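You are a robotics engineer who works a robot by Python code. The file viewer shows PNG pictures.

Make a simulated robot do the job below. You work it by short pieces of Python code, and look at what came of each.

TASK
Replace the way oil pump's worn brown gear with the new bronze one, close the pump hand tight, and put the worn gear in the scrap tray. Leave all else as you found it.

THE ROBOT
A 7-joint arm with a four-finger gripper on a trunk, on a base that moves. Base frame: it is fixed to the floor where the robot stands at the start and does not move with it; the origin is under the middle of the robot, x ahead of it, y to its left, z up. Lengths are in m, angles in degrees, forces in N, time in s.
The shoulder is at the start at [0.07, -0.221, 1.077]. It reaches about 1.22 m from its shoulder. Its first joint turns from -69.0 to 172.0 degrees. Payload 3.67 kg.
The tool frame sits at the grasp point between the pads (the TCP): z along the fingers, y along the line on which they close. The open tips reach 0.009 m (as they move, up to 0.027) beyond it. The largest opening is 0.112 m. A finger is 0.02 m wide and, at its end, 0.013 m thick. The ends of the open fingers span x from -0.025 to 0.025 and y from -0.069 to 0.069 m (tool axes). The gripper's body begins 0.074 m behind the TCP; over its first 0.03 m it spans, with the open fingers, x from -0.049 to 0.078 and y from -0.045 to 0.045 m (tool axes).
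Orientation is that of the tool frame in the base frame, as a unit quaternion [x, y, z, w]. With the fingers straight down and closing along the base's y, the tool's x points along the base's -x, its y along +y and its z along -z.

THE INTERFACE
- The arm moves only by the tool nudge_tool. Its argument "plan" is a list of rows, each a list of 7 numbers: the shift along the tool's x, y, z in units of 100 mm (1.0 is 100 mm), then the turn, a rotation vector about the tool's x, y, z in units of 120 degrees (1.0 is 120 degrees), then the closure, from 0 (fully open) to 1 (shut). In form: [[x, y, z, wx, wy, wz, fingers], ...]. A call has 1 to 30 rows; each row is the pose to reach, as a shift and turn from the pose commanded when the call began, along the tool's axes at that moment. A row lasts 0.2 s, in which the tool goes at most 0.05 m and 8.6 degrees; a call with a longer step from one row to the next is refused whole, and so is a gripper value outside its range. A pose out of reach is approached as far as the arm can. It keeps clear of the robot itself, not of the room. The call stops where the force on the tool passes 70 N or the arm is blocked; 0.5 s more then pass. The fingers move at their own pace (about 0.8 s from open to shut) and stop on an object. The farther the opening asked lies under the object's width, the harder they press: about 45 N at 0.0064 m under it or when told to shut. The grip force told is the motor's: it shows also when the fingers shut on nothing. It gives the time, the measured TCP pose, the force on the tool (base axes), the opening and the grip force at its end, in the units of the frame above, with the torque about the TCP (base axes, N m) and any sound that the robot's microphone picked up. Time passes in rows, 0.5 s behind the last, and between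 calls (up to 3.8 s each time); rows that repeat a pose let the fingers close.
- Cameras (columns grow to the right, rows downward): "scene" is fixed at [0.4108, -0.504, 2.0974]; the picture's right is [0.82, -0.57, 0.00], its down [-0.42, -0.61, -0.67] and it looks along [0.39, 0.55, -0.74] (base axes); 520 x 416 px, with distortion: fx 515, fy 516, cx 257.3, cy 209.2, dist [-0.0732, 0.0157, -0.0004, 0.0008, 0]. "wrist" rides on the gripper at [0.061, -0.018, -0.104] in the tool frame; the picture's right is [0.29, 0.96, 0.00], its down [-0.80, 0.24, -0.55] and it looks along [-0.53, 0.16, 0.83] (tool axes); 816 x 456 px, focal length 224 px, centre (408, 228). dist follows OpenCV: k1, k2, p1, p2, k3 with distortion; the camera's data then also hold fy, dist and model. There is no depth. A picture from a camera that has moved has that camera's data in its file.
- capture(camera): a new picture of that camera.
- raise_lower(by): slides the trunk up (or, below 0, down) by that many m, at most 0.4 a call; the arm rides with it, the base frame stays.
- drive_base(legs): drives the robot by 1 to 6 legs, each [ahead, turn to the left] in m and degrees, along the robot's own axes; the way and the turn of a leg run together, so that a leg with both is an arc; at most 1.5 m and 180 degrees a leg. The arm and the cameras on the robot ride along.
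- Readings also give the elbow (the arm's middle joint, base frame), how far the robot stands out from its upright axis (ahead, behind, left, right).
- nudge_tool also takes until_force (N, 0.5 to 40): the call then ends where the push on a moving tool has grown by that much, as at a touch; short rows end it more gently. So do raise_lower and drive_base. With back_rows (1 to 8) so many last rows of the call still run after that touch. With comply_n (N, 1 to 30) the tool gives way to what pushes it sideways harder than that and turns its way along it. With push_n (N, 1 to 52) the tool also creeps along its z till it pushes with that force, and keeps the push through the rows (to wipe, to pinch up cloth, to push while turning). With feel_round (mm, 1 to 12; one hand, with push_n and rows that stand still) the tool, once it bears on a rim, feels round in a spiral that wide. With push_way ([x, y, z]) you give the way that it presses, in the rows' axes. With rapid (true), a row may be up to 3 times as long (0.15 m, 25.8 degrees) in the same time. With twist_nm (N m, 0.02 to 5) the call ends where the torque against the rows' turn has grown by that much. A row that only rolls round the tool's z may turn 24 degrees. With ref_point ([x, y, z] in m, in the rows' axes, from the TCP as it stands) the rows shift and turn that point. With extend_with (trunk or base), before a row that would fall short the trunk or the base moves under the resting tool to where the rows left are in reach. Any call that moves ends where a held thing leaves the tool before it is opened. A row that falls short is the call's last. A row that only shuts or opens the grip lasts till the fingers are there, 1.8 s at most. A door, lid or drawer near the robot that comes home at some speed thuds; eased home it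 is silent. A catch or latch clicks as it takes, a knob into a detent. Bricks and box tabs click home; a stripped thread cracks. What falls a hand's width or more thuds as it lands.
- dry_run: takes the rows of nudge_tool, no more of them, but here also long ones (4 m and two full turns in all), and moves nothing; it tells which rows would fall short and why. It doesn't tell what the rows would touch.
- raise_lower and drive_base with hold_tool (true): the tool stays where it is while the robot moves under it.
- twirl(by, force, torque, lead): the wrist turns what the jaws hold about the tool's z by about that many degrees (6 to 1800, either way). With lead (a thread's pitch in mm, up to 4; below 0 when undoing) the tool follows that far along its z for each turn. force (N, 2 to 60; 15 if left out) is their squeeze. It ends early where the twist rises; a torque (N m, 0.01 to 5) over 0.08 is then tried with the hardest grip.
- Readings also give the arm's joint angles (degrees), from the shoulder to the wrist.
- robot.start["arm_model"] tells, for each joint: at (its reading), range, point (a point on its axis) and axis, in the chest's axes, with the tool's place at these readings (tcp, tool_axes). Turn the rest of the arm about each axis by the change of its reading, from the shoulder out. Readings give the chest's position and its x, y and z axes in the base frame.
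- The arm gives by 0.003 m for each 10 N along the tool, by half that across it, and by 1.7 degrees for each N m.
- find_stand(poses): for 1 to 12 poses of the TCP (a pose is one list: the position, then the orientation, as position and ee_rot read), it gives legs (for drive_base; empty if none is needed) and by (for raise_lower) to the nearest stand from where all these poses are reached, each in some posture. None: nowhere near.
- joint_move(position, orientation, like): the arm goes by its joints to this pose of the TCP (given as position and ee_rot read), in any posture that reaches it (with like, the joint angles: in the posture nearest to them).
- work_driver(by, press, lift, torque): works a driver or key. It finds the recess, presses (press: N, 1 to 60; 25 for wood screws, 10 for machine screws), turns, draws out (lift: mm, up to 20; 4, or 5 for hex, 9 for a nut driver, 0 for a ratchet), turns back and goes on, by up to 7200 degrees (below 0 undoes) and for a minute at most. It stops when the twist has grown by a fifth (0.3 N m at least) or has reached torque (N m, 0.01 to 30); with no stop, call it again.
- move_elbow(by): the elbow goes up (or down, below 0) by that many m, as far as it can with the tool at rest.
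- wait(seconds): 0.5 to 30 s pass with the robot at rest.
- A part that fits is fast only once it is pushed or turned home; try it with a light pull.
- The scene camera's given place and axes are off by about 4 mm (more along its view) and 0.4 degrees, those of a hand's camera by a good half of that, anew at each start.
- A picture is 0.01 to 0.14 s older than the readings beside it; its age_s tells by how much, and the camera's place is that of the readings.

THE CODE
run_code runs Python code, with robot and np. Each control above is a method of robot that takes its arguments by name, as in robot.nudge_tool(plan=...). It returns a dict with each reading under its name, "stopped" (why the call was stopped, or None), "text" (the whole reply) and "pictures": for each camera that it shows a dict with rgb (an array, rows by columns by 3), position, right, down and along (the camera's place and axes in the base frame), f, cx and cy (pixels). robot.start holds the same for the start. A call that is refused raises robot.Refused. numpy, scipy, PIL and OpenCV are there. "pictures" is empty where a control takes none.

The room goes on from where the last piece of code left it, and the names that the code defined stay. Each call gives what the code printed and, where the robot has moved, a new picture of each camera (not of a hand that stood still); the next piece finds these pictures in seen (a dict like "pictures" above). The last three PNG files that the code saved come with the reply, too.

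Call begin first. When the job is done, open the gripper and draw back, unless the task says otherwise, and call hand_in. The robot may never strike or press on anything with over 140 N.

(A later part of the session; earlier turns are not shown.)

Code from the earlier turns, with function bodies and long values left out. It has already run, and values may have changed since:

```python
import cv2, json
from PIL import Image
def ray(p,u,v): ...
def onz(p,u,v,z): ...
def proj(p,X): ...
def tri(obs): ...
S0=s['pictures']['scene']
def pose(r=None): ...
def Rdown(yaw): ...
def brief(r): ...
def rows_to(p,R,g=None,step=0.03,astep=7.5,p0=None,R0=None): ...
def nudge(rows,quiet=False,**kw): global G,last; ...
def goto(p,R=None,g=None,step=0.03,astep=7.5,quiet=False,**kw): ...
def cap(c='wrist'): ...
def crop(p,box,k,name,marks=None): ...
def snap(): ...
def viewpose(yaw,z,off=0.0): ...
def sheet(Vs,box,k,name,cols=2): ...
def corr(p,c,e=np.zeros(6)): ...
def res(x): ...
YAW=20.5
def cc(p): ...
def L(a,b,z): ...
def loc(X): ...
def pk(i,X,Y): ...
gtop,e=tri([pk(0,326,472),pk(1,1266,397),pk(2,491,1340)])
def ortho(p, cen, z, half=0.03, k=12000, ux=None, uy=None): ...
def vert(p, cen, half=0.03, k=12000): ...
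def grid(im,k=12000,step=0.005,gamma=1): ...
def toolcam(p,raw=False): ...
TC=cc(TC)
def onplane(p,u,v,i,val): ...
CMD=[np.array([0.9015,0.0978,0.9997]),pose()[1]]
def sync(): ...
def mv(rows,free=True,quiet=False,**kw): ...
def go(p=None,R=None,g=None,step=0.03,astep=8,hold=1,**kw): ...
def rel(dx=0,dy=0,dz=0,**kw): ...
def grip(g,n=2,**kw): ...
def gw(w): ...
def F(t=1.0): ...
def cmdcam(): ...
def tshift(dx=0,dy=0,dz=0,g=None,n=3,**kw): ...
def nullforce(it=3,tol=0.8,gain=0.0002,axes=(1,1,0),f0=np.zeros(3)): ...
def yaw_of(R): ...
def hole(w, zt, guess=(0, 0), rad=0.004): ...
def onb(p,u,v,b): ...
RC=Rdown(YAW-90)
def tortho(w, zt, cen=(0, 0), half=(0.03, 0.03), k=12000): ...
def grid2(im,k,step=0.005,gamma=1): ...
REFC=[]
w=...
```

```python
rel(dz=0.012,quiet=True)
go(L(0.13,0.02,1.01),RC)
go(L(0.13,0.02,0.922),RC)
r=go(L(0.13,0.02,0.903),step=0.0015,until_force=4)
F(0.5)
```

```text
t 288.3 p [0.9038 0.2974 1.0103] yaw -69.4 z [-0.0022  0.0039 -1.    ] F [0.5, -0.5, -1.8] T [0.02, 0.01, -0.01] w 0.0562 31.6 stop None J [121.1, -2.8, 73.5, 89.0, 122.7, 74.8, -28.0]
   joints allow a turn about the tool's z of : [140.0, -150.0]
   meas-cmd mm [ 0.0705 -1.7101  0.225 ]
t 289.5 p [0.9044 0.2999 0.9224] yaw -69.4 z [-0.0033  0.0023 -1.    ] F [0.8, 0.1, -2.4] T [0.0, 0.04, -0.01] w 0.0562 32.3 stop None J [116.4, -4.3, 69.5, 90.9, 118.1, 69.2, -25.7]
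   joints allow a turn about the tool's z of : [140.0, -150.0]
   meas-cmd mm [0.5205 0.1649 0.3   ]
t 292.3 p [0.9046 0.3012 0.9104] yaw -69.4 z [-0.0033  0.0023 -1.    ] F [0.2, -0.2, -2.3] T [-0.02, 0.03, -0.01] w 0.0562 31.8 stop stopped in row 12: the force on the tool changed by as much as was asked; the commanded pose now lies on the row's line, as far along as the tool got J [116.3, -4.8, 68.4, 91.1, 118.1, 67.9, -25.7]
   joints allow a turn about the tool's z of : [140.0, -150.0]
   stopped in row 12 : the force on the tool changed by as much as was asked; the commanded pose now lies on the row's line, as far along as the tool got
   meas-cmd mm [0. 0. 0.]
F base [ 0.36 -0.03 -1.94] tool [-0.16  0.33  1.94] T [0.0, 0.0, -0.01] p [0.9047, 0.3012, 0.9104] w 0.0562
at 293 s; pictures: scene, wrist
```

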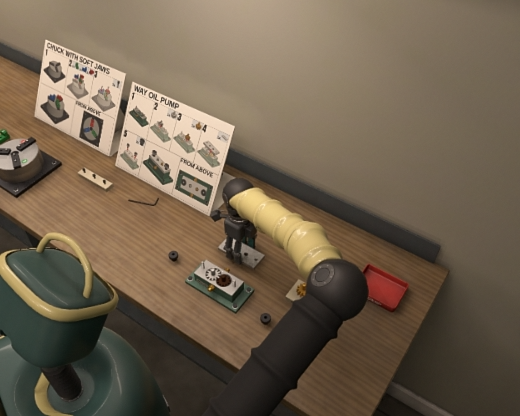

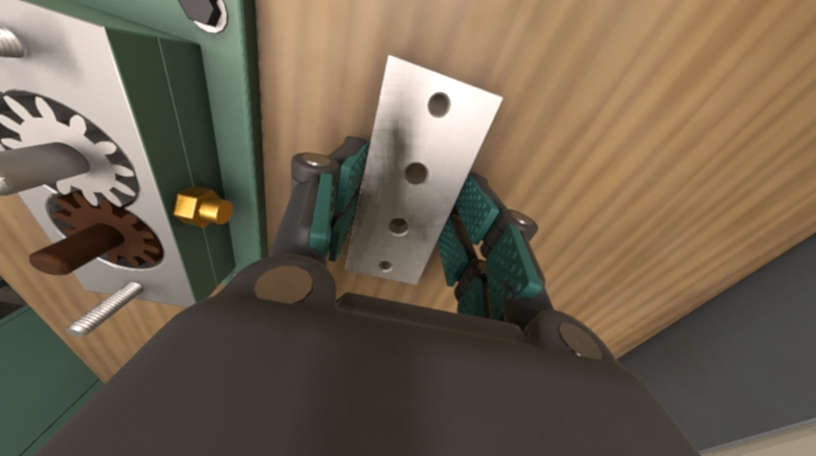

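```python
tshift(0,0,0.0006,quiet=True);F(0.5)
parkC=CMD[0].copy();parkC_R=CMD[1]
grip(gw(0.060),1,quiet=True);grip(gw(0.072),1,quiet=True)
WparkC=snap()
rel(dz=0.03,step=0.006,quiet=True)
go(L(0.13,0.02,1.01),RC,quiet=True)
# camera straight over the gears
go(L(0.0167,-0.0593,1.0),RC,g=0.2,hold=3)
Wopen=snap()
Image.fromarray(grid2(tortho(Wopen,CMD[0][2]-0.928,cen=(0.0593,-0.0167),half=(0.07,0.035),k=10000),10000,gamma=.8)).save('a.png')
```

```text
F base [-0.16 -0.09  0.54] tool [-0.03 -0.18 -0.54] T [-0.21, -0.05, -0.04] p [0.9048, 0.3011, 0.9104] w 0.0562
t 299.6 p [0.8251 0.1848 0.9986] yaw -69.5 z [ 0.0039  0.0021 -1.    ] F [-0.5, 0.0, 0.5] T [-0.02, 0.0, 0.04] w 0.09 0.1 stop None J [125.3, 9.0, 72.5, 110.6, 120.5, 69.5, -20.3]
   mean force : [-0.79, -0.18, -0.14]
   joints allow a turn about the tool's z of : [220.0, -160.0]
   meas-cmd mm [-0.1827 -0.6972 -1.05  ]
at 300 s; pictures: scene, wrist, a.png
```

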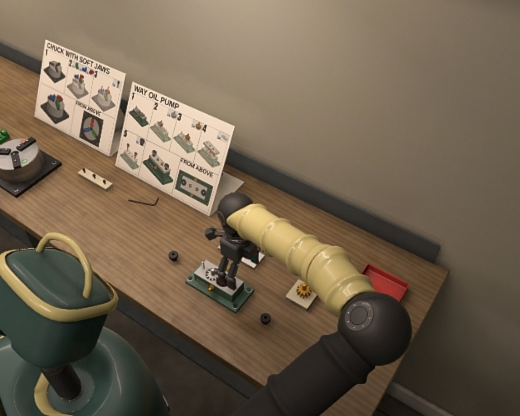

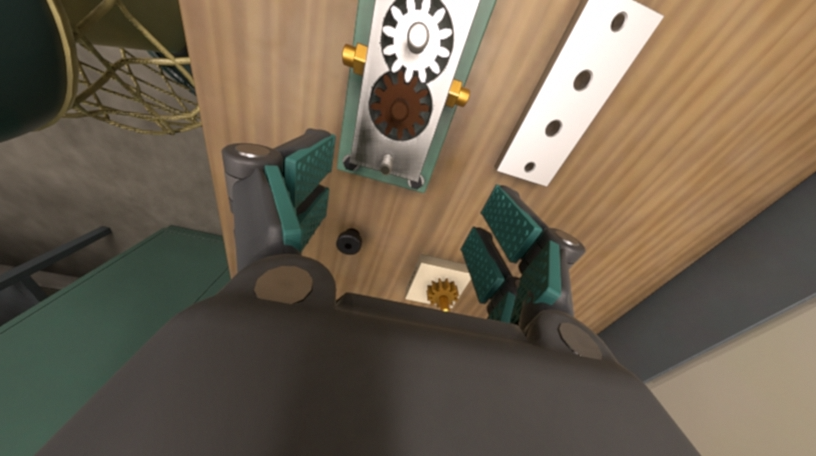

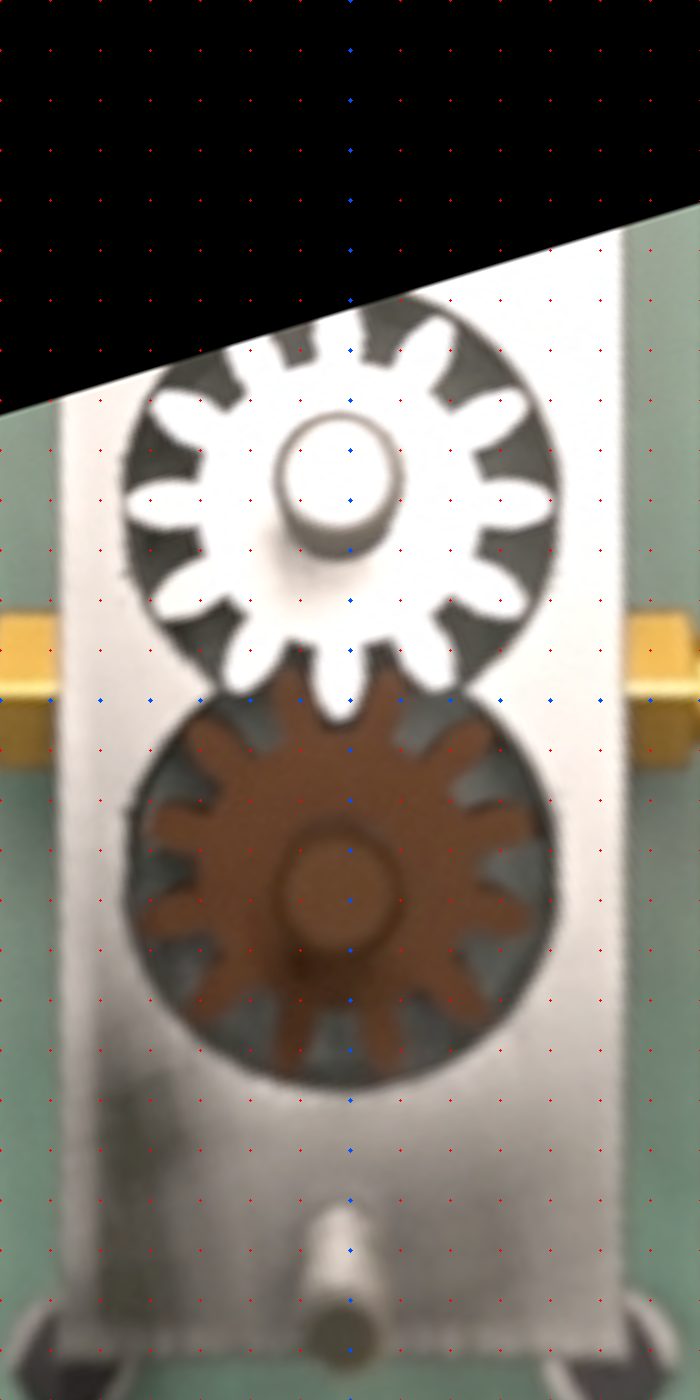

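```python
go(L(-0.0008,-0.0183,1.0),RC,g=gw(0.028),quiet=True)
go(L(-0.0008,-0.0183,0.98),RC,hold=3)
w=snap();Wg0=w
zt=CMD[0][2]-0.928
a=grid2(tortho(w,zt,half=(0.05,0.03),k=12000),12000,gamma=.8)
b=grid2(tortho(w,zt-0.0195,half=(0.05,0.03),k=12000),12000,gamma=.8)
Image.fromarray(np.hstack([a,b])).save('a.png')
```

```text
t 301.4 p [0.7942 0.218  0.9792] yaw -69.5 z [ 0.0011  0.0016 -1.    ] F [0.1, 0.0, 0.7] T [-0.05, -0.01, 0.0] w 0.0274 0.0 stop None J [125.1, 4.9, 73.0, 111.2, 120.0, 67.3, -16.0]
   mean force : [0.3, 0.24, -0.43]
   joints allow a turn about the tool's z of : [220.0, -160.0]
   meas-cmd mm [-0.2969 -0.0052 -0.6   ]
at 301 s; pictures: scene, wrist, a.png
```

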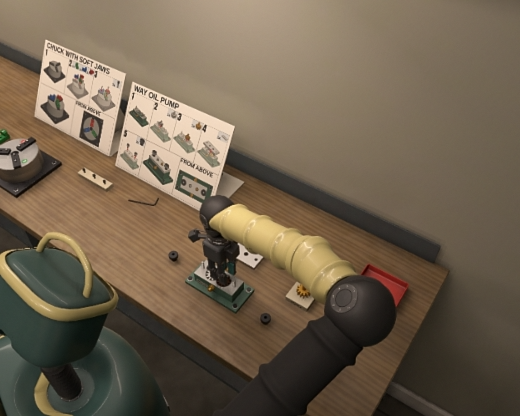

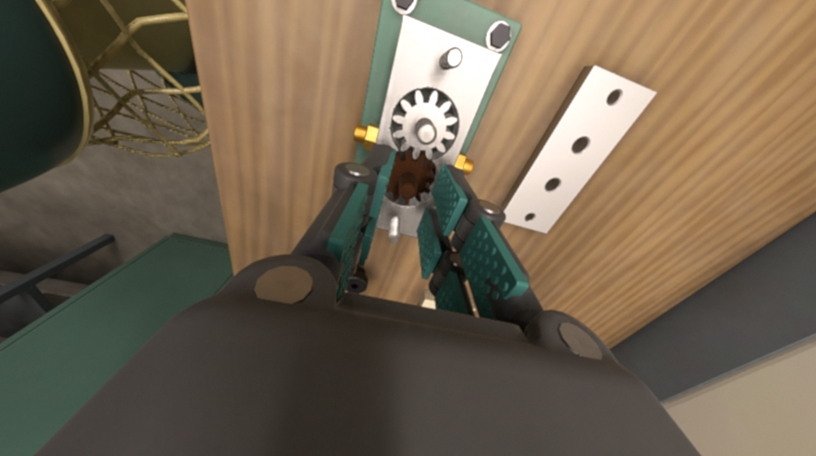

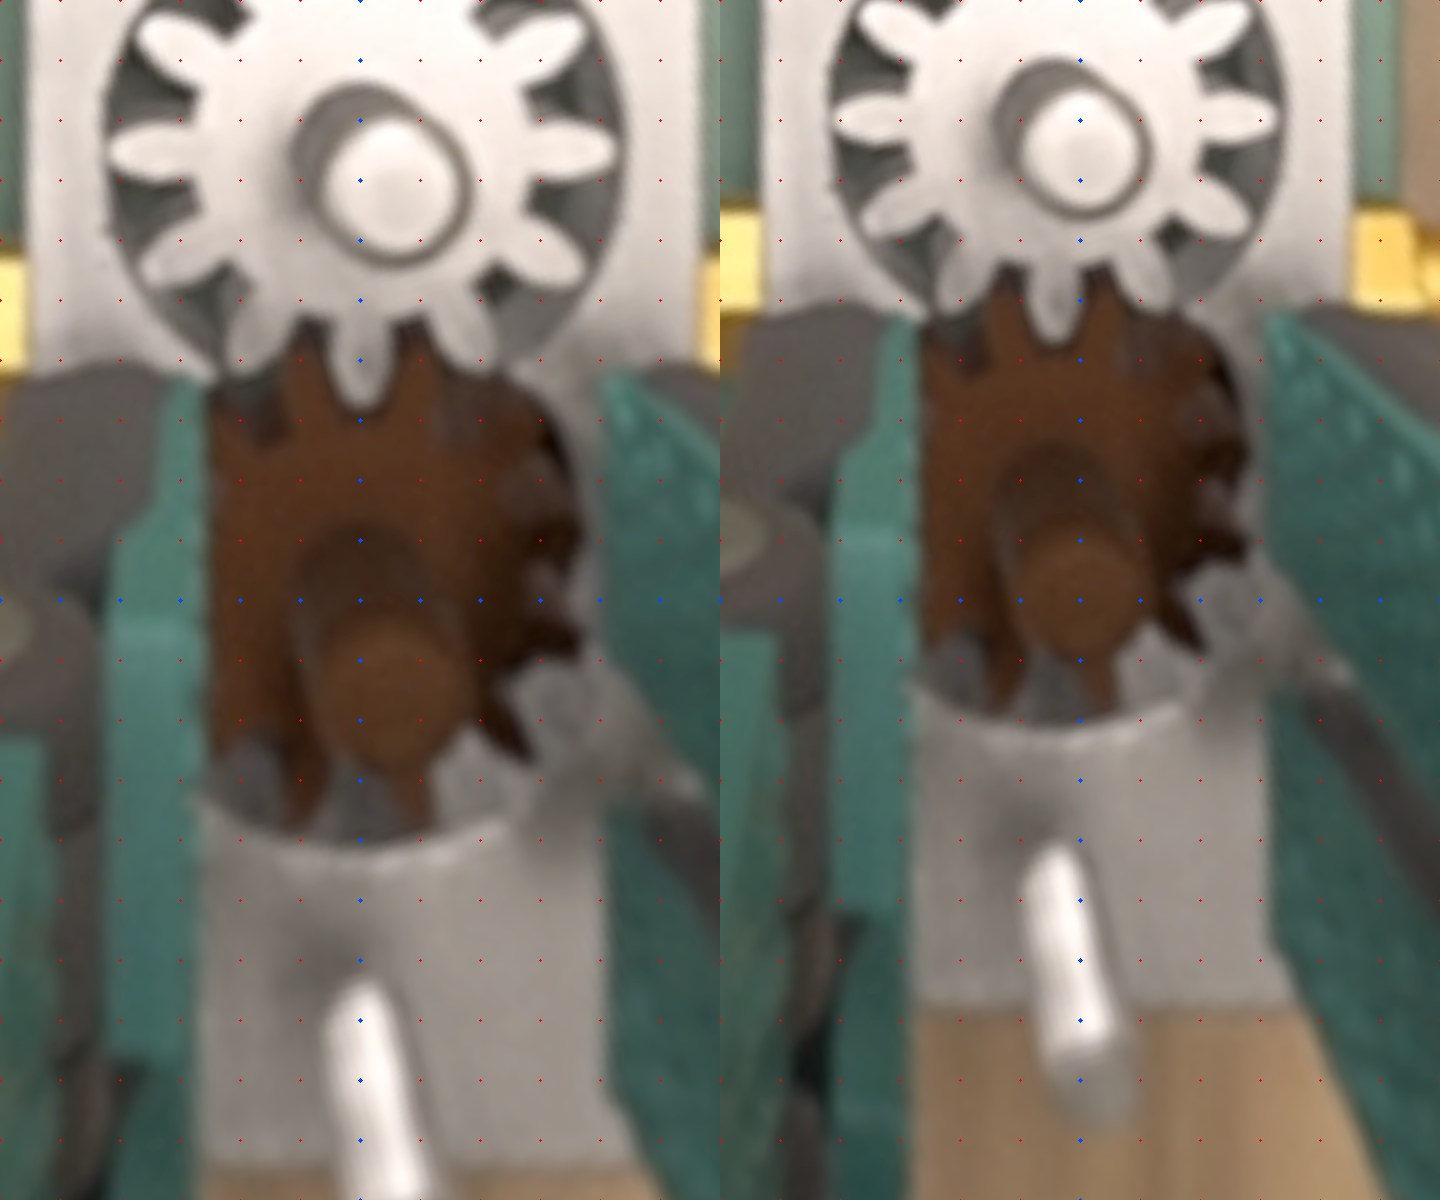

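```python
tshift(0.0007,0.0003,0,quiet=True)
go(np.r_[CMD[0][:2],0.9585],step=0.004,until_force=4,hold=2)
w0=snap()
for wd in (0.014,0.010,0.006):
    grip(gw(wd),2)
F(1)
w=snap()
zt=0.9585-0.928
Image.fromarray(np.hstack([grid2(tortho(x,zt,cen=(0.015,0),half=(0.05,0.03),k=12000),12000,gamma=.8) for x in (w0,w)])).save('a.png')
```

```text
t 303.9 p [0.7937 0.2184 0.9597] yaw -69.5 z [ 0.0039  0.0021 -1.    ] F [-0.3, 1.2, -0.5] T [-0.01, 0.0, -0.01] w 0.0274 0.0 stop None J [124.4, 4.1, 71.6, 111.6, 118.9, 65.5, -15.4]
   mean force : [0.25, 0.07, 0.19]
   joints allow a turn about the tool's z of : [220.0, -160.0]
   meas-cmd mm [-0.6245 -0.2744  0.9   ]
t 304.7 p [0.7935 0.2186 0.9595] yaw -69.5 z [ 0.0039  0.0021 -1.    ] F [-1.1, -0.6, -0.6] T [0.04, 0.02, 0.02] w 0.0136 0.0 stop None J [124.4, 4.0, 71.6, 111.6, 118.9, 65.5, -15.4]
   mean force : [0.03, -0.07, 0.28]
   joints allow a turn about the tool's z of : [220.0, -160.0]
   meas-cmd mm [-0.8245 -0.0744  0.7   ]
t 305.3 p [0.7937 0.2184 0.9594] yaw -69.5 z [ 0.0039  0.0021 -1.    ] F [0.3, -0.1, 0.1] T [0.04, -0.04, 0.0] w 0.0093 0.0 stop None J [124.4, 4.1, 71.6, 111.6, 118.9, 65.5, -15.4]
   mean force : [-0.31, -0.46, -0.07]
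   joints allow a turn about the tool's z of : [220.0, -160.0]
   meas-cmd mm [-0.6245 -0.2744  0.6   ]
t 306.3 p [0.7942 0.2173 0.9589] yaw -69.5 z [ 0.0044 -0.0006 -1.    ] F [1.5, -2.3, 0.1] T [-0.04, -0.02, -0.01] w 0.0062 5.0 stop None J [124.4, 4.0, 71.5, 111.6, 118.8, 65.5, -15.3]
   mean force : [0.87, -0.9, 0.01]
   joints allow a turn about the tool's z of : [220.0, -160.0]
   meas-cmd mm [-0.1245 -1.3744  0.1   ]
F base [ 1.69 -1.95  0.41] tool [-2.42  0.9  -0.41] T [-0.06, -0.09, 0.0] p [0.7942, 0.2174, 0.959] w 0.0062
at 307 s; pictures: scene, wrist, a.png
```

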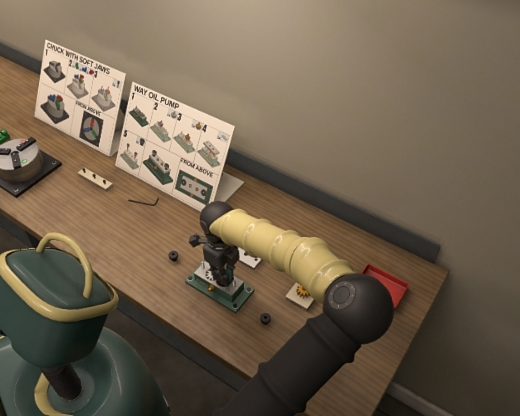

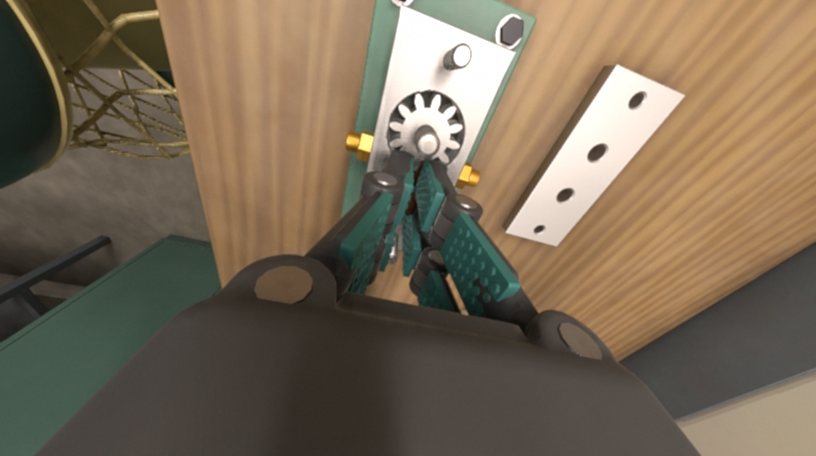

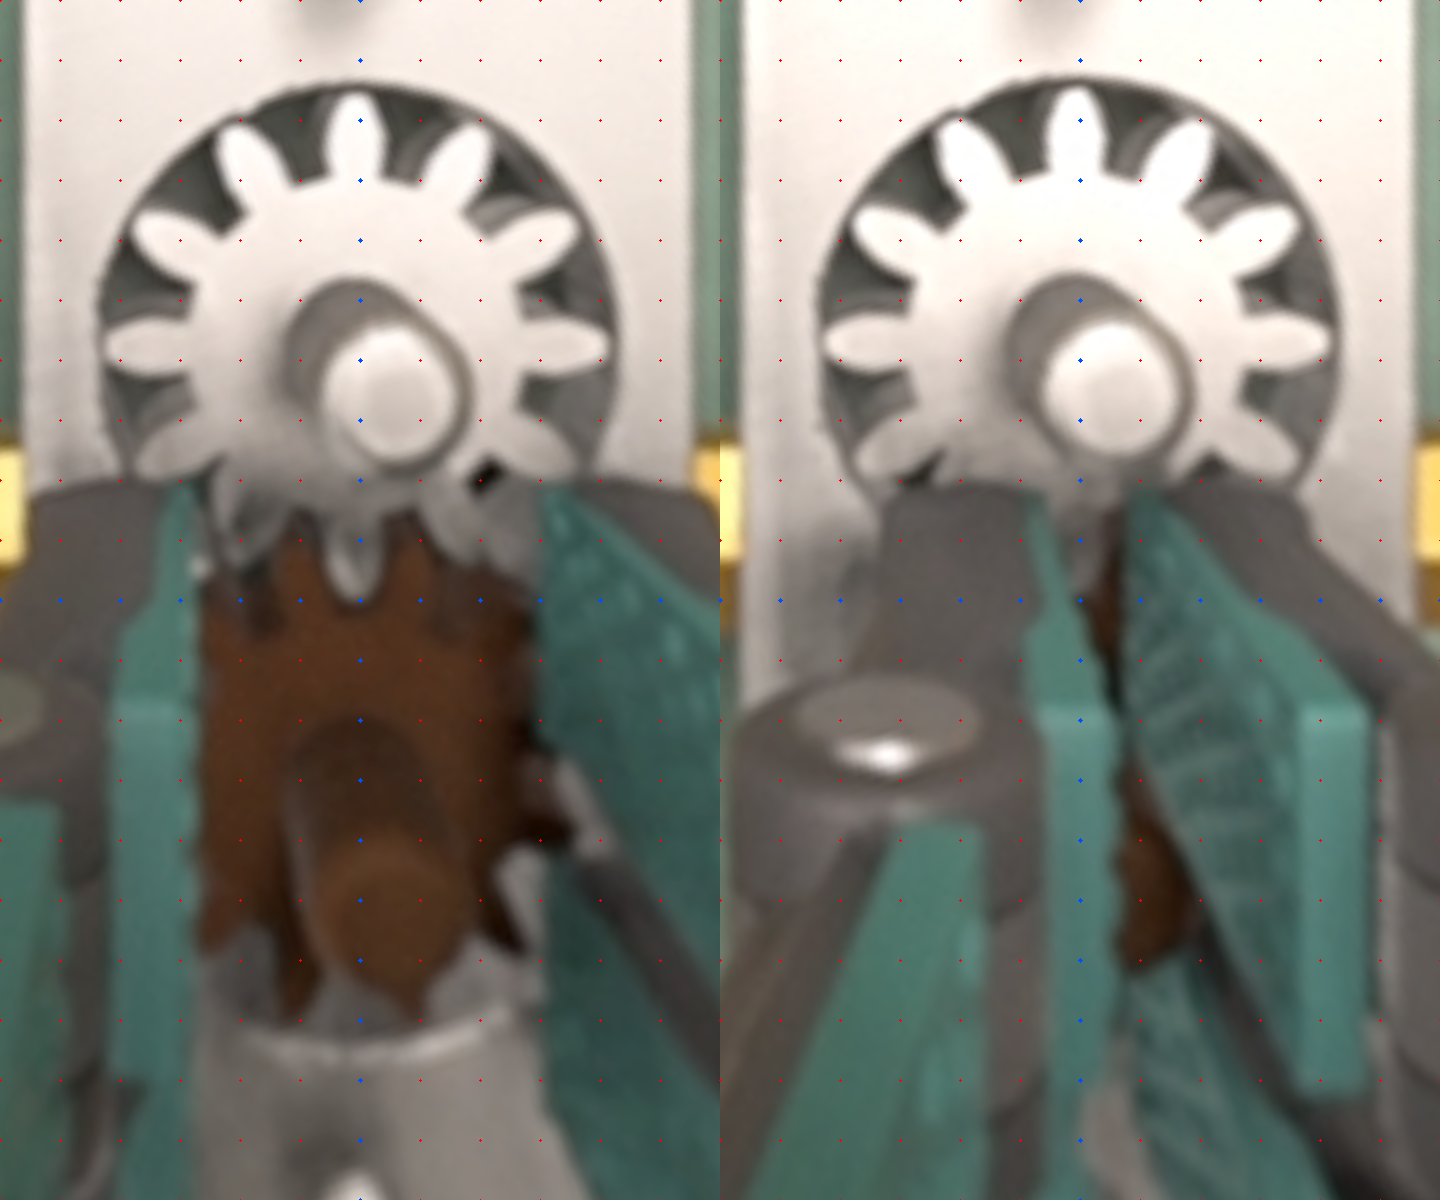

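```python
grip(gw(0.0025),2)
nullforce(3,tol=1.0)
REFG=[]
w=snap();w['cmd']=CMD[0].copy();REFG.append(w)
gear_cmd=CMD[0].copy()
for dz in (0.005,0.007):
    r=rel(dz=dz,step=0.002,until_force=8,free=False);F(0.5)
    w=snap();w['cmd']=CMD[0].copy();REFG.append(w)
    if r['stopped']: break
Image.fromarray(np.hstack([grid2(tortho(x,zt,cen=(0.015,0),half=(0.05,0.03),k=9000),9000,gamma=.8) for x in REFG])).save('a.png')
```

```text
t 308.1 p [0.7945 0.217  0.9586] yaw -69.6 z [ 0.0016 -0.0011 -1.    ] F [-0.1, -1.2, -0.3] T [-0.05, -0.04, 0.0] w 0.0056 39.9 stop None J [124.4, 4.0, 71.5, 111.6, 118.9, 65.6, -15.3]
   mean force : [2.44, -2.15, -0.04]
   joints allow a turn about the tool's z of : [220.0, -160.0]
   meas-cmd mm [ 0.1755 -1.6744 -0.2   ]
F base [ 1.99 -1.81  0.11] tool [-2.39  1.23 -0.11] T [-0.07, -0.11, 0.0] p [0.7944, 0.2171, 0.9587] w 0.0056
F base [ 1.83 -1.53  0.24] tool [-2.07  1.18 -0.24] T [-0.12, -0.09, -0.04] p [0.7944, 0.217, 0.9587] w 0.0056
F base [ 2.03 -1.9   0.23] tool [-2.49  1.24 -0.23] T [-0.07, -0.1, -0.02] p [0.7944, 0.217, 0.9587] w 0.0054
cmd [0.7955 0.2176 0.9588] [-0.0001 -0.019   0.9588]
t 314.2 p [0.7934 0.2174 0.9636] yaw -69.5 z [ 0.0028  0.0005 -1.    ] F [1.0, -1.3, -0.6] T [-0.05, 0.0, -0.01] w 0.0054 40.0 stop None J [124.6, 4.2, 71.8, 111.5, 119.2, 65.9, -15.5]
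   joints allow a turn about the tool's z of : [220.0, -160.0]
   meas-cmd mm [-2.0946 -0.2265 -0.2005]
F base [ 1.19 -0.87 -1.35] tool [-1.23  0.81  1.35] T [-0.05, -0.04, 0.04] p [0.7934, 0.2174, 0.9636] w 0.0054
t 315.9 p [0.7946 0.2176 0.97  ] yaw -69.5 z [ 0.  0. -1.] F [0.3, 0.0, -1.1] T [0.02, 0.01, -0.02] w 0.0054 39.8 stop None J [124.8, 4.5, 72.2, 111.3, 119.7, 66.4, -15.9]
   joints allow a turn about the tool's z of : [220.0, -160.0]
   meas-cmd mm [-0.8946 -0.0265 -0.8005]
F base [ 0.46 -0.14 -1.49] tool [-0.29  0.38  1.49] T [-0.03, 0.02, -0.02] p [0.7948, 0.2176, 0.9699] w 0.0054
at 316 s; pictures: scene, wrist, a.png
```

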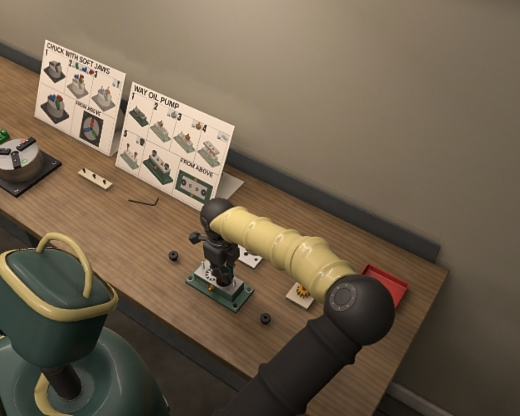

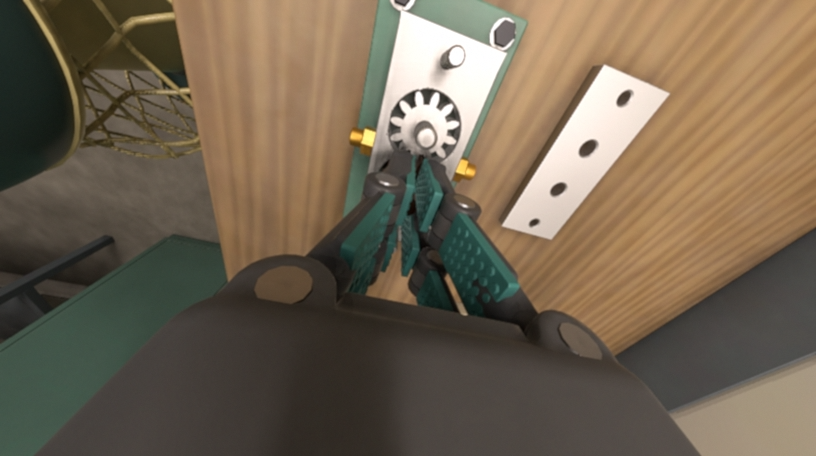

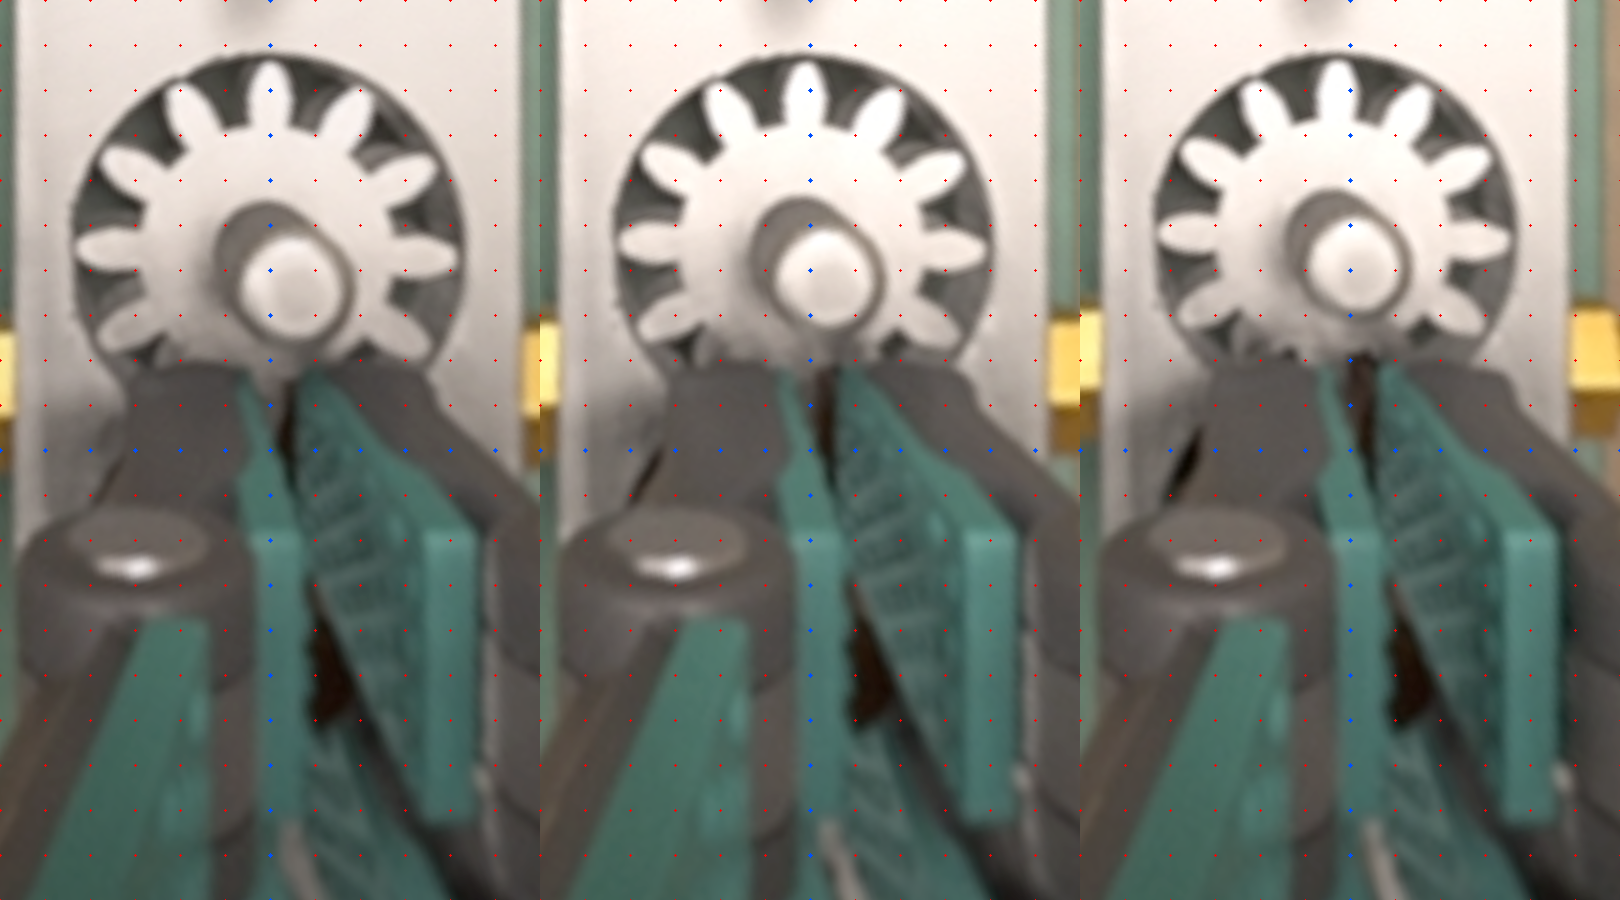

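```python
for dz in (0.006,0.006,0.006,0.006,0.008):
    r=rel(dz=dz,step=0.002,until_force=8,free=False,quiet=True);F(0.5)
    w=snap();w['cmd']=CMD[0].copy();REFG.append(w)
    if r['stopped']: print(r['stopped']);break
if not r['stopped']: rel(dz=0.04,step=0.005,until_force=8)
w=snap();crop(w,(338,60,498,280),5,'a.png')
sc=cap('scene');crop(sc,(180,215,270,315),10,'b.png')
```

```text
F base [-0.12  0.11 -1.12] tool [ 0.14 -0.08  1.12] T [0.0, 0.01, 0.02] p [0.7944, 0.2172, 0.9773] w 0.0054
F base [ 0.45  0.34 -1.51] tool [0.16 0.54 1.51] T [-0.02, -0.01, -0.01] p [0.7945, 0.2172, 0.9827] w 0.0054
F base [ 0.29 -0.35 -1.98] tool [-0.43  0.15  1.98] T [-0.03, 0.03, -0.02] p [0.7945, 0.2179, 0.9884] w 0.0054
F base [-0.06  0.06 -1.41] tool [ 0.08 -0.04  1.41] T [0.03, -0.02, 0.01] p [0.795, 0.2184, 0.9945] w 0.0054
F base [ 0.14 -0.34 -1.87] tool [-0.37  0.01  1.87] T [0.0, -0.01, -0.01] p [0.7948, 0.2173, 1.0015] w 0.0054
t 327.4 p [0.7949 0.2187 1.0429] yaw -69.5 z [ 0.0028  0.0005 -1.    ] F [-0.2, 0.2, -1.2] T [0.03, 0.02, -0.02] w 0.0054 40.2 stop None J [127.9, 6.3, 76.7, 108.7, 124.5, 72.2, -18.5]
   joints allow a turn about the tool's z of : [220.0, -160.0]
   meas-cmd mm [-0.446   0.8051  0.0746]
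at 327 s; pictures: scene, wrist, a.png, b.png
```

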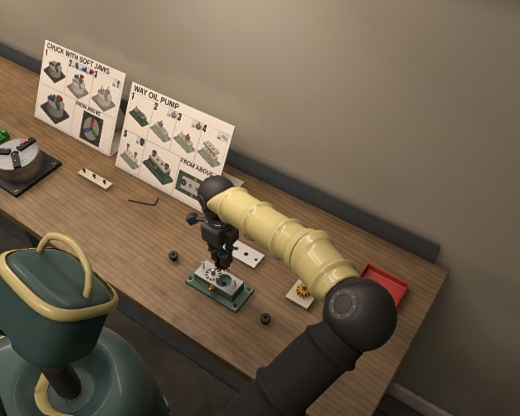

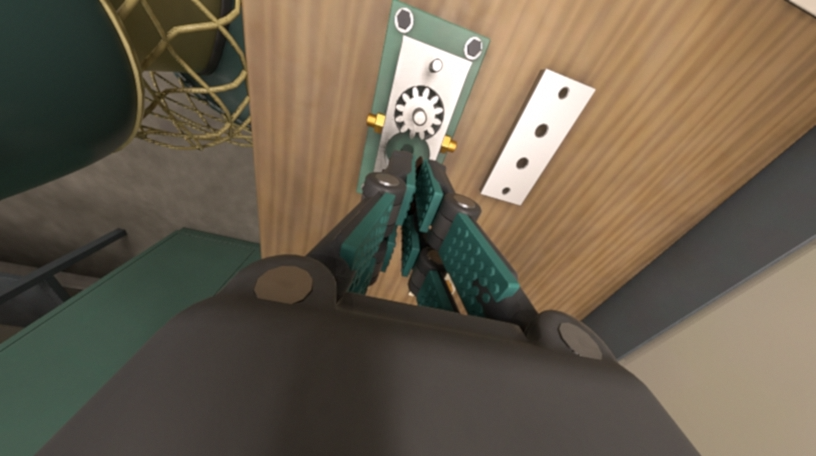

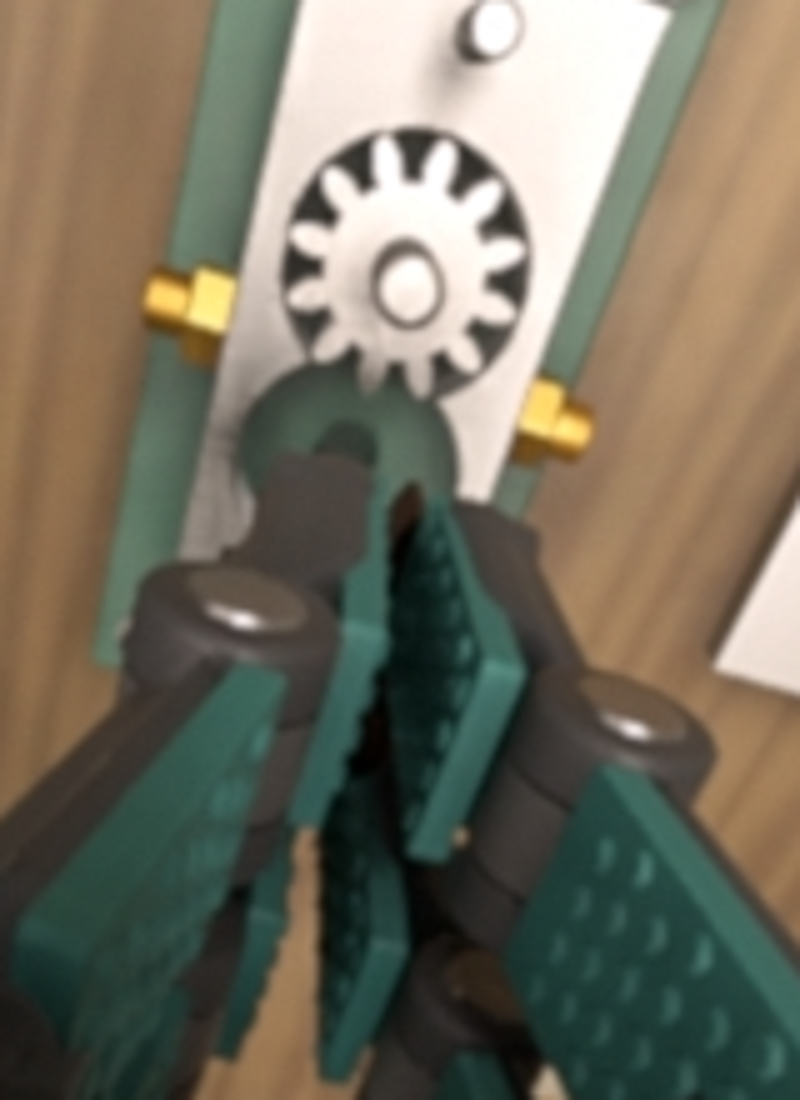

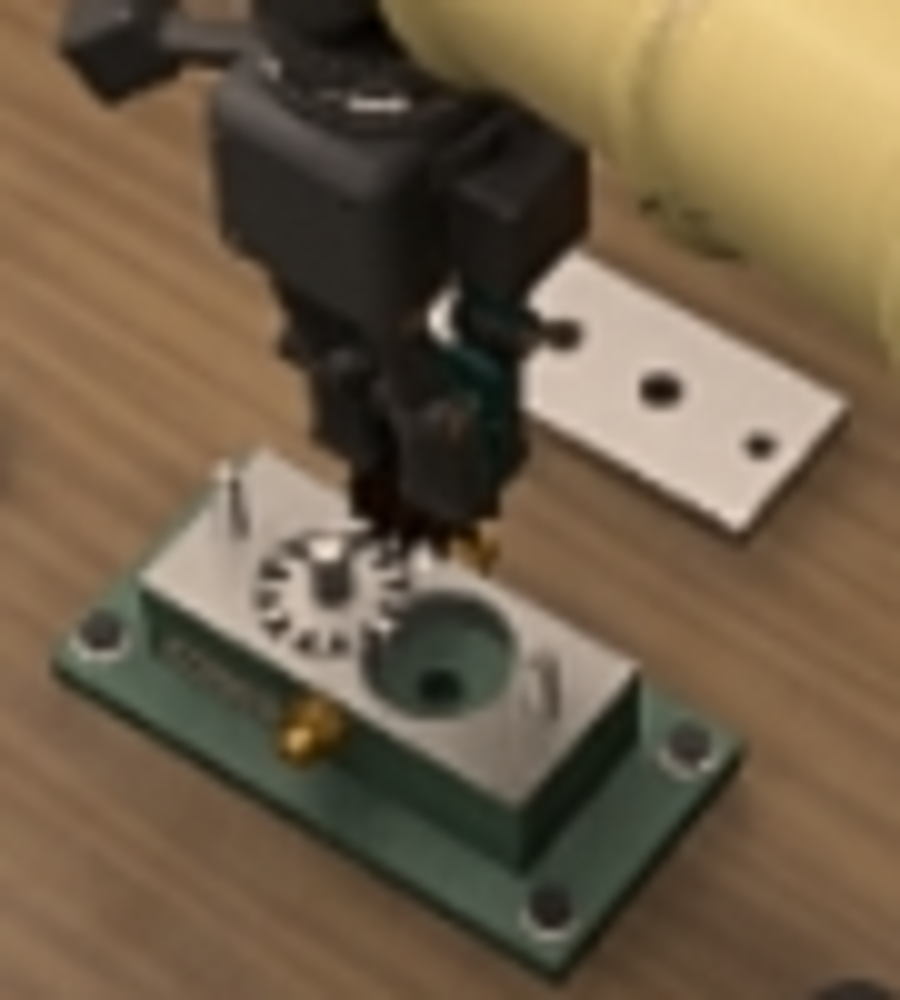

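```python
print([onz(S0,*uv,0.903) for uv in [(352.5,286),(368.5,264),(408.5,285),(392.5,308)]])
tr=np.mean([onz(S0,*uv,0.903) for uv in [(352.5,286),(368.5,264),(408.5,285),(392.5,308)]],0);print(tr)
go([0.97,0.08,1.05],RC,step=0.025,quiet=True)
go([tr[0],tr[1],1.02],RC,step=0.025,hold=2)
w=snap()
Image.fromarray(grid2(tortho(w,CMD[0][2]-0.903,half=(0.10,0.10),k=4000),4000,step=0.01)).save('a.png')
```

```text
[array([1.0862, 0.0002, 0.903 ]), array([1.1746, 0.0299, 0.903 ]), array([ 1.2163, -0.0881,  0.903 ]), array([ 1.1268, -0.1152,  0.903 ])]
[ 1.151  -0.0433  0.903 ]
t 332.1 p [ 1.1488 -0.0444  1.0192] yaw -69.5 z [-0.0005  0.0028 -1.    ] F [0.4, 0.4, -1.3] T [-0.01, -0.02, -0.01] w 0.0054 39.9 stop None J [115.8, 22.0, 66.9, 78.5, 116.1, 83.1, -60.8]
   mean force : [0.23, -0.02, -1.6]
   joints allow a turn about the tool's z of : [260.0, -110.0]
   meas-cmd mm [-1.6198 -0.8302 -0.6   ]
at 332 s; pictures: scene, wrist, a.png
```

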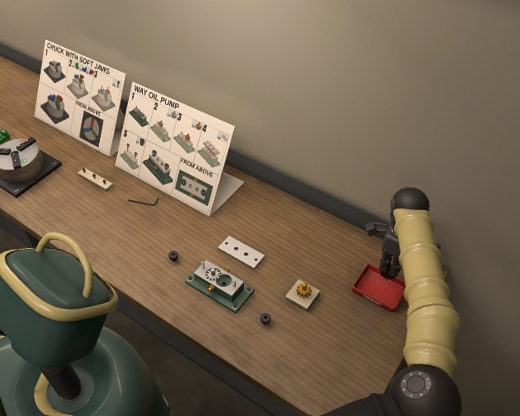

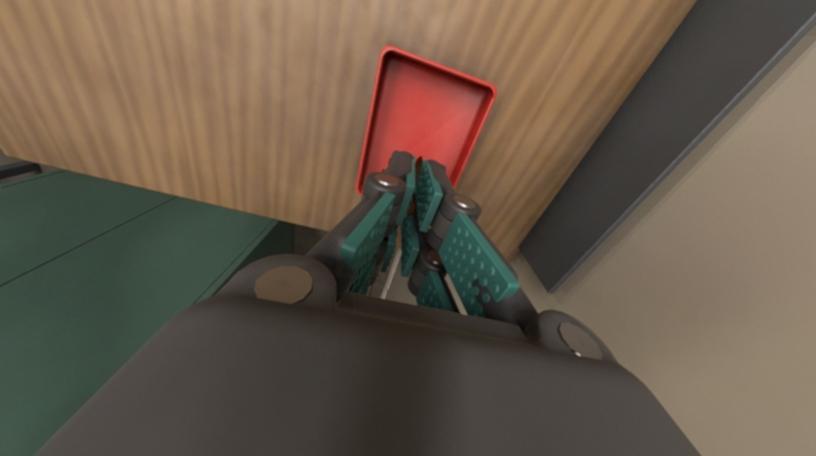

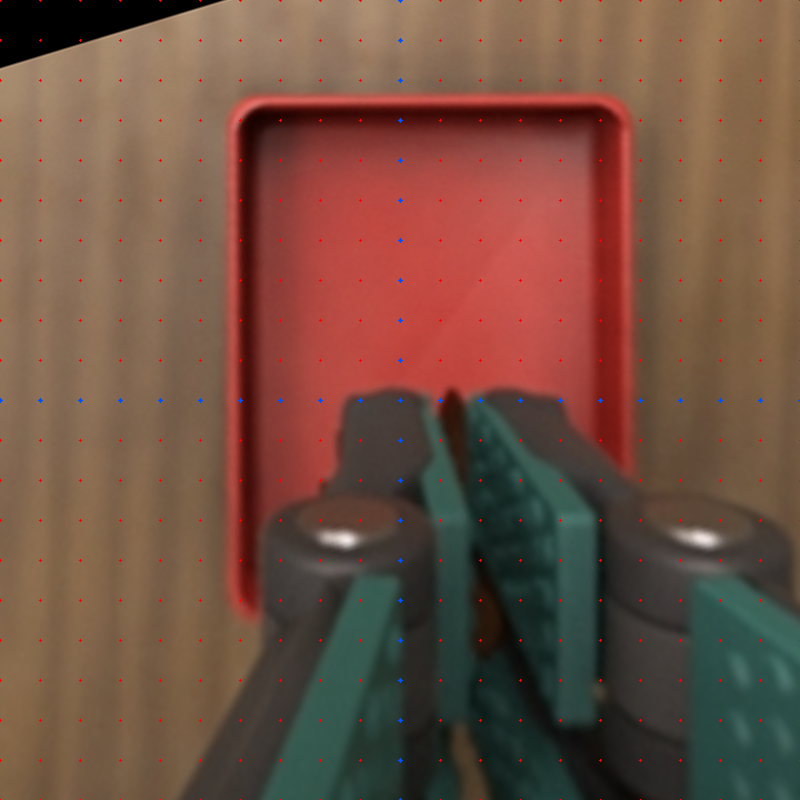

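```python
tshift(0.010,0.008,0,quiet=True)
go(np.r_[CMD[0][:2],0.962],step=0.015,quiet=True)
r=go(np.r_[CMD[0][:2],0.925],step=0.002,until_force=3)
F(0.5)
```

```text
t 337.2 p [ 1.1545 -0.0318  0.9428] yaw -69.5 z [ 0.  0. -1.] F [0.1, 0.5, -1.5] T [0.0, 0.05, 0.01] w 0.0054 39.5 stop stopped in row 12: the force on the tool changed by as much as was asked; the commanded pose now lies on the row's line, as far along as the tool got J [111.6, 21.0, 65.1, 79.4, 113.3, 78.2, -59.3]
   joints allow a turn about the tool's z of : [250.0, -110.0]
   stopped in row 12 : the force on the tool changed by as much as was asked; the commanded pose now lies on the row's line, as far along as the tool got
   meas-cmd mm [0. 0. 0.]
F base [-0.15 -0.08 -1.66] tool [-0.02 -0.17  1.66] T [-0.01, 0.0, -0.01] p [1.1546, -0.0318, 0.9428] w 0.0054
at 338 s; pictures: scene, wrist
```

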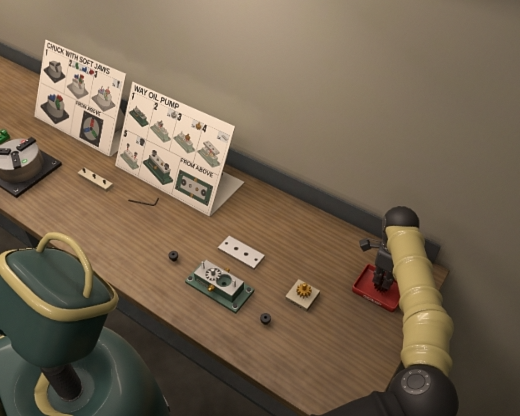

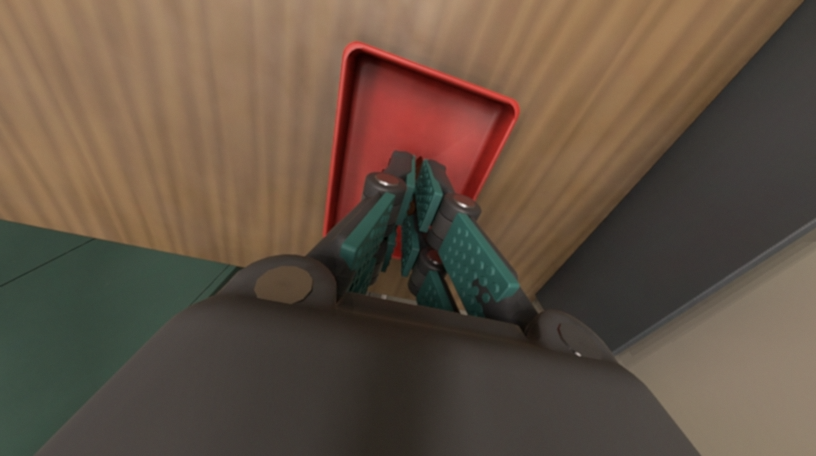

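```python
tshift(0,0,0.0008,quiet=True);F(0.5)
for wd in (0.010,0.016,0.026,0.045): grip(gw(wd),1,quiet=True)
F(1)
rel(dz=0.03,step=0.006,quiet=True)
rel(dz=0.05)
w=snap();crop(w,(320,40,520,240),5,'a.png')
```

```text
F base [0.38 0.02 0.12] tool [-0.11  0.36 -0.12] T [-0.02, -0.03, -0.01] p [1.154, -0.0315, 0.9427] w 0.0054
F base [-0.18  0.01 -0.22] tool [ 0.07 -0.17  0.22] T [-0.01, 0.02, -0.04] p [1.1554, -0.031, 0.9415] w 0.045
t 345.0 p [ 1.1541 -0.0324  1.0233] yaw -69.5 z [ 0.0023  0.0033 -1.    ] F [-0.5, -0.3, 0.4] T [-0.03, -0.01, -0.02] w 0.045 0.0 stop None J [115.6, 20.8, 67.4, 77.1, 116.2, 83.6, -60.7]
   joints allow a turn about the tool's z of : [250.0, -110.0]
   meas-cmd mm [-0.1125 -0.3     0.8438]
at 345 s; pictures: scene, wrist, a.png
```

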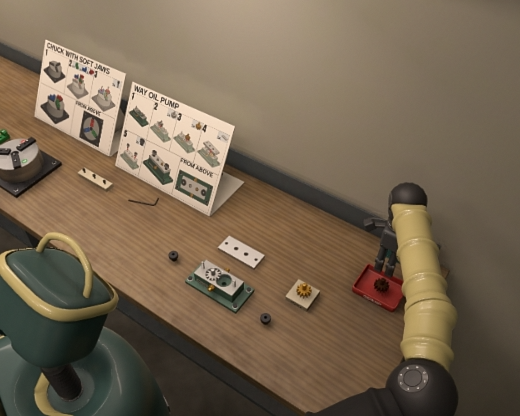

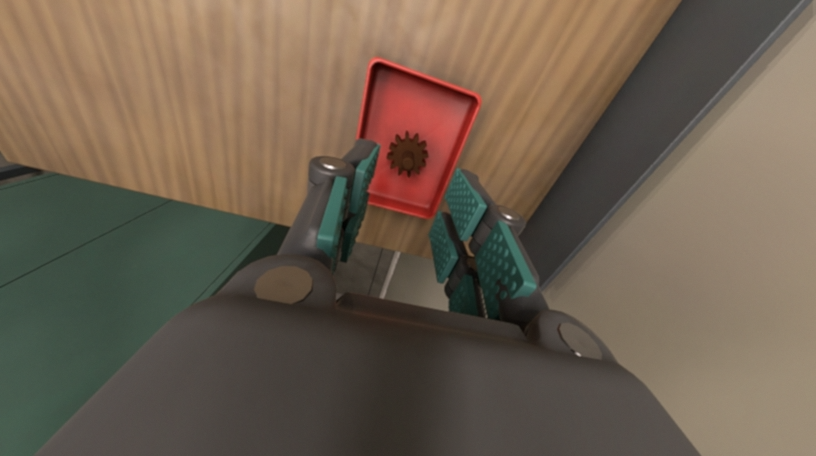

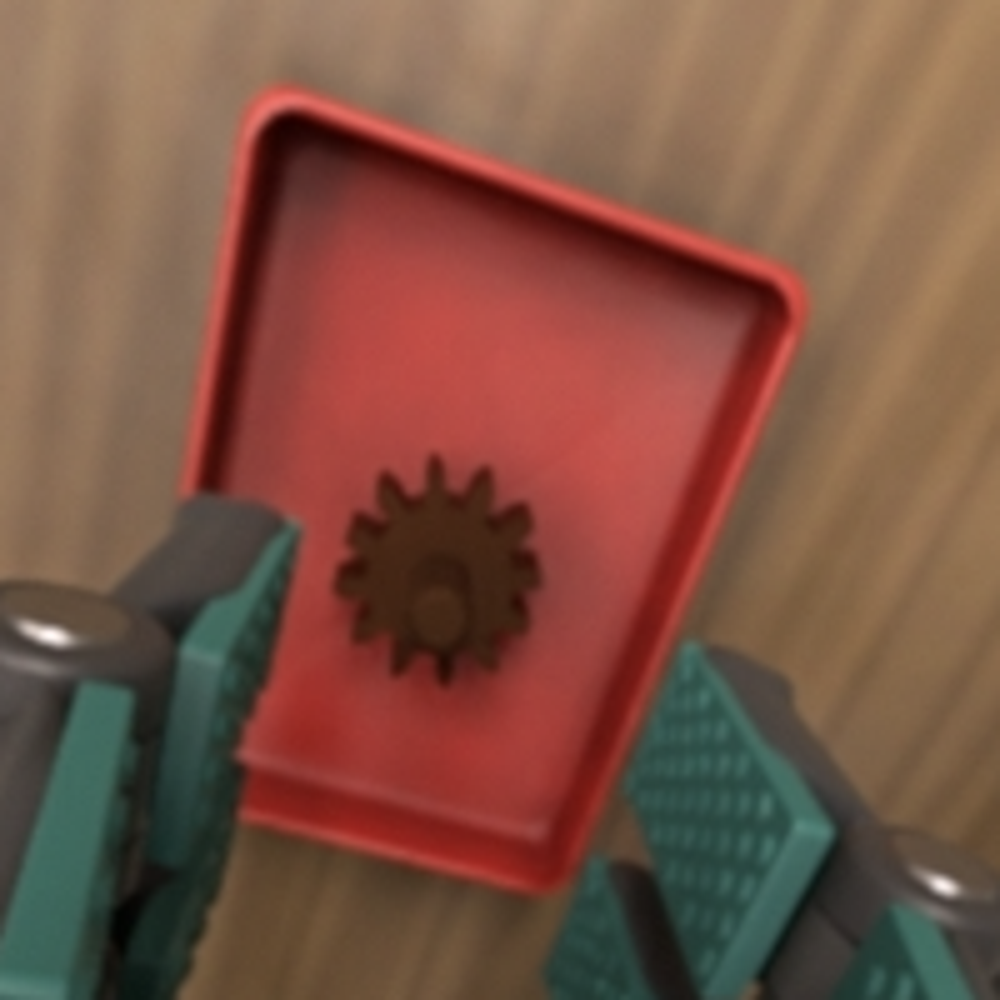

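```python
RG=Rdown(YAW-90+0.8-15)
go([gtop[0],gtop[1],1.02],RG,g=gw(0.06),quiet=True)
go([gtop[0],gtop[1],0.968],RG,hold=3)
w=snap();Wn0=w
ZF=0.9133
a=grid2(tortho(w,CMD[0][2]-ZF,half=(0.03,0.03),k=14000),14000,gamma=.8)
b=grid2(tortho(w,CMD[0][2]-ZF-0.0205,half=(0.03,0.03),k=14000),14000,gamma=.8)
Image.fromarray(np.hstack([a,b])).save('a.png')
```

```text
t 348.3 p [0.9678 0.0795 0.9671] yaw -83.9 z [-0.0027 -0.003  -1.    ] F [-0.2, -0.3, -0.1] T [-0.02, -0.01, -0.02] w 0.06 0.1 stop None J [120.3, 18.1, 66.0, 102.7, 116.5, 72.3, -22.1]
   mean force : [0.24, -0.18, -0.26]
   joints allow a turn about the tool's z of : [220.0, -150.0]
   meas-cmd mm [ 1.5877  0.9337 -0.675 ]
at 348 s; pictures: scene, wrist, a.png
```

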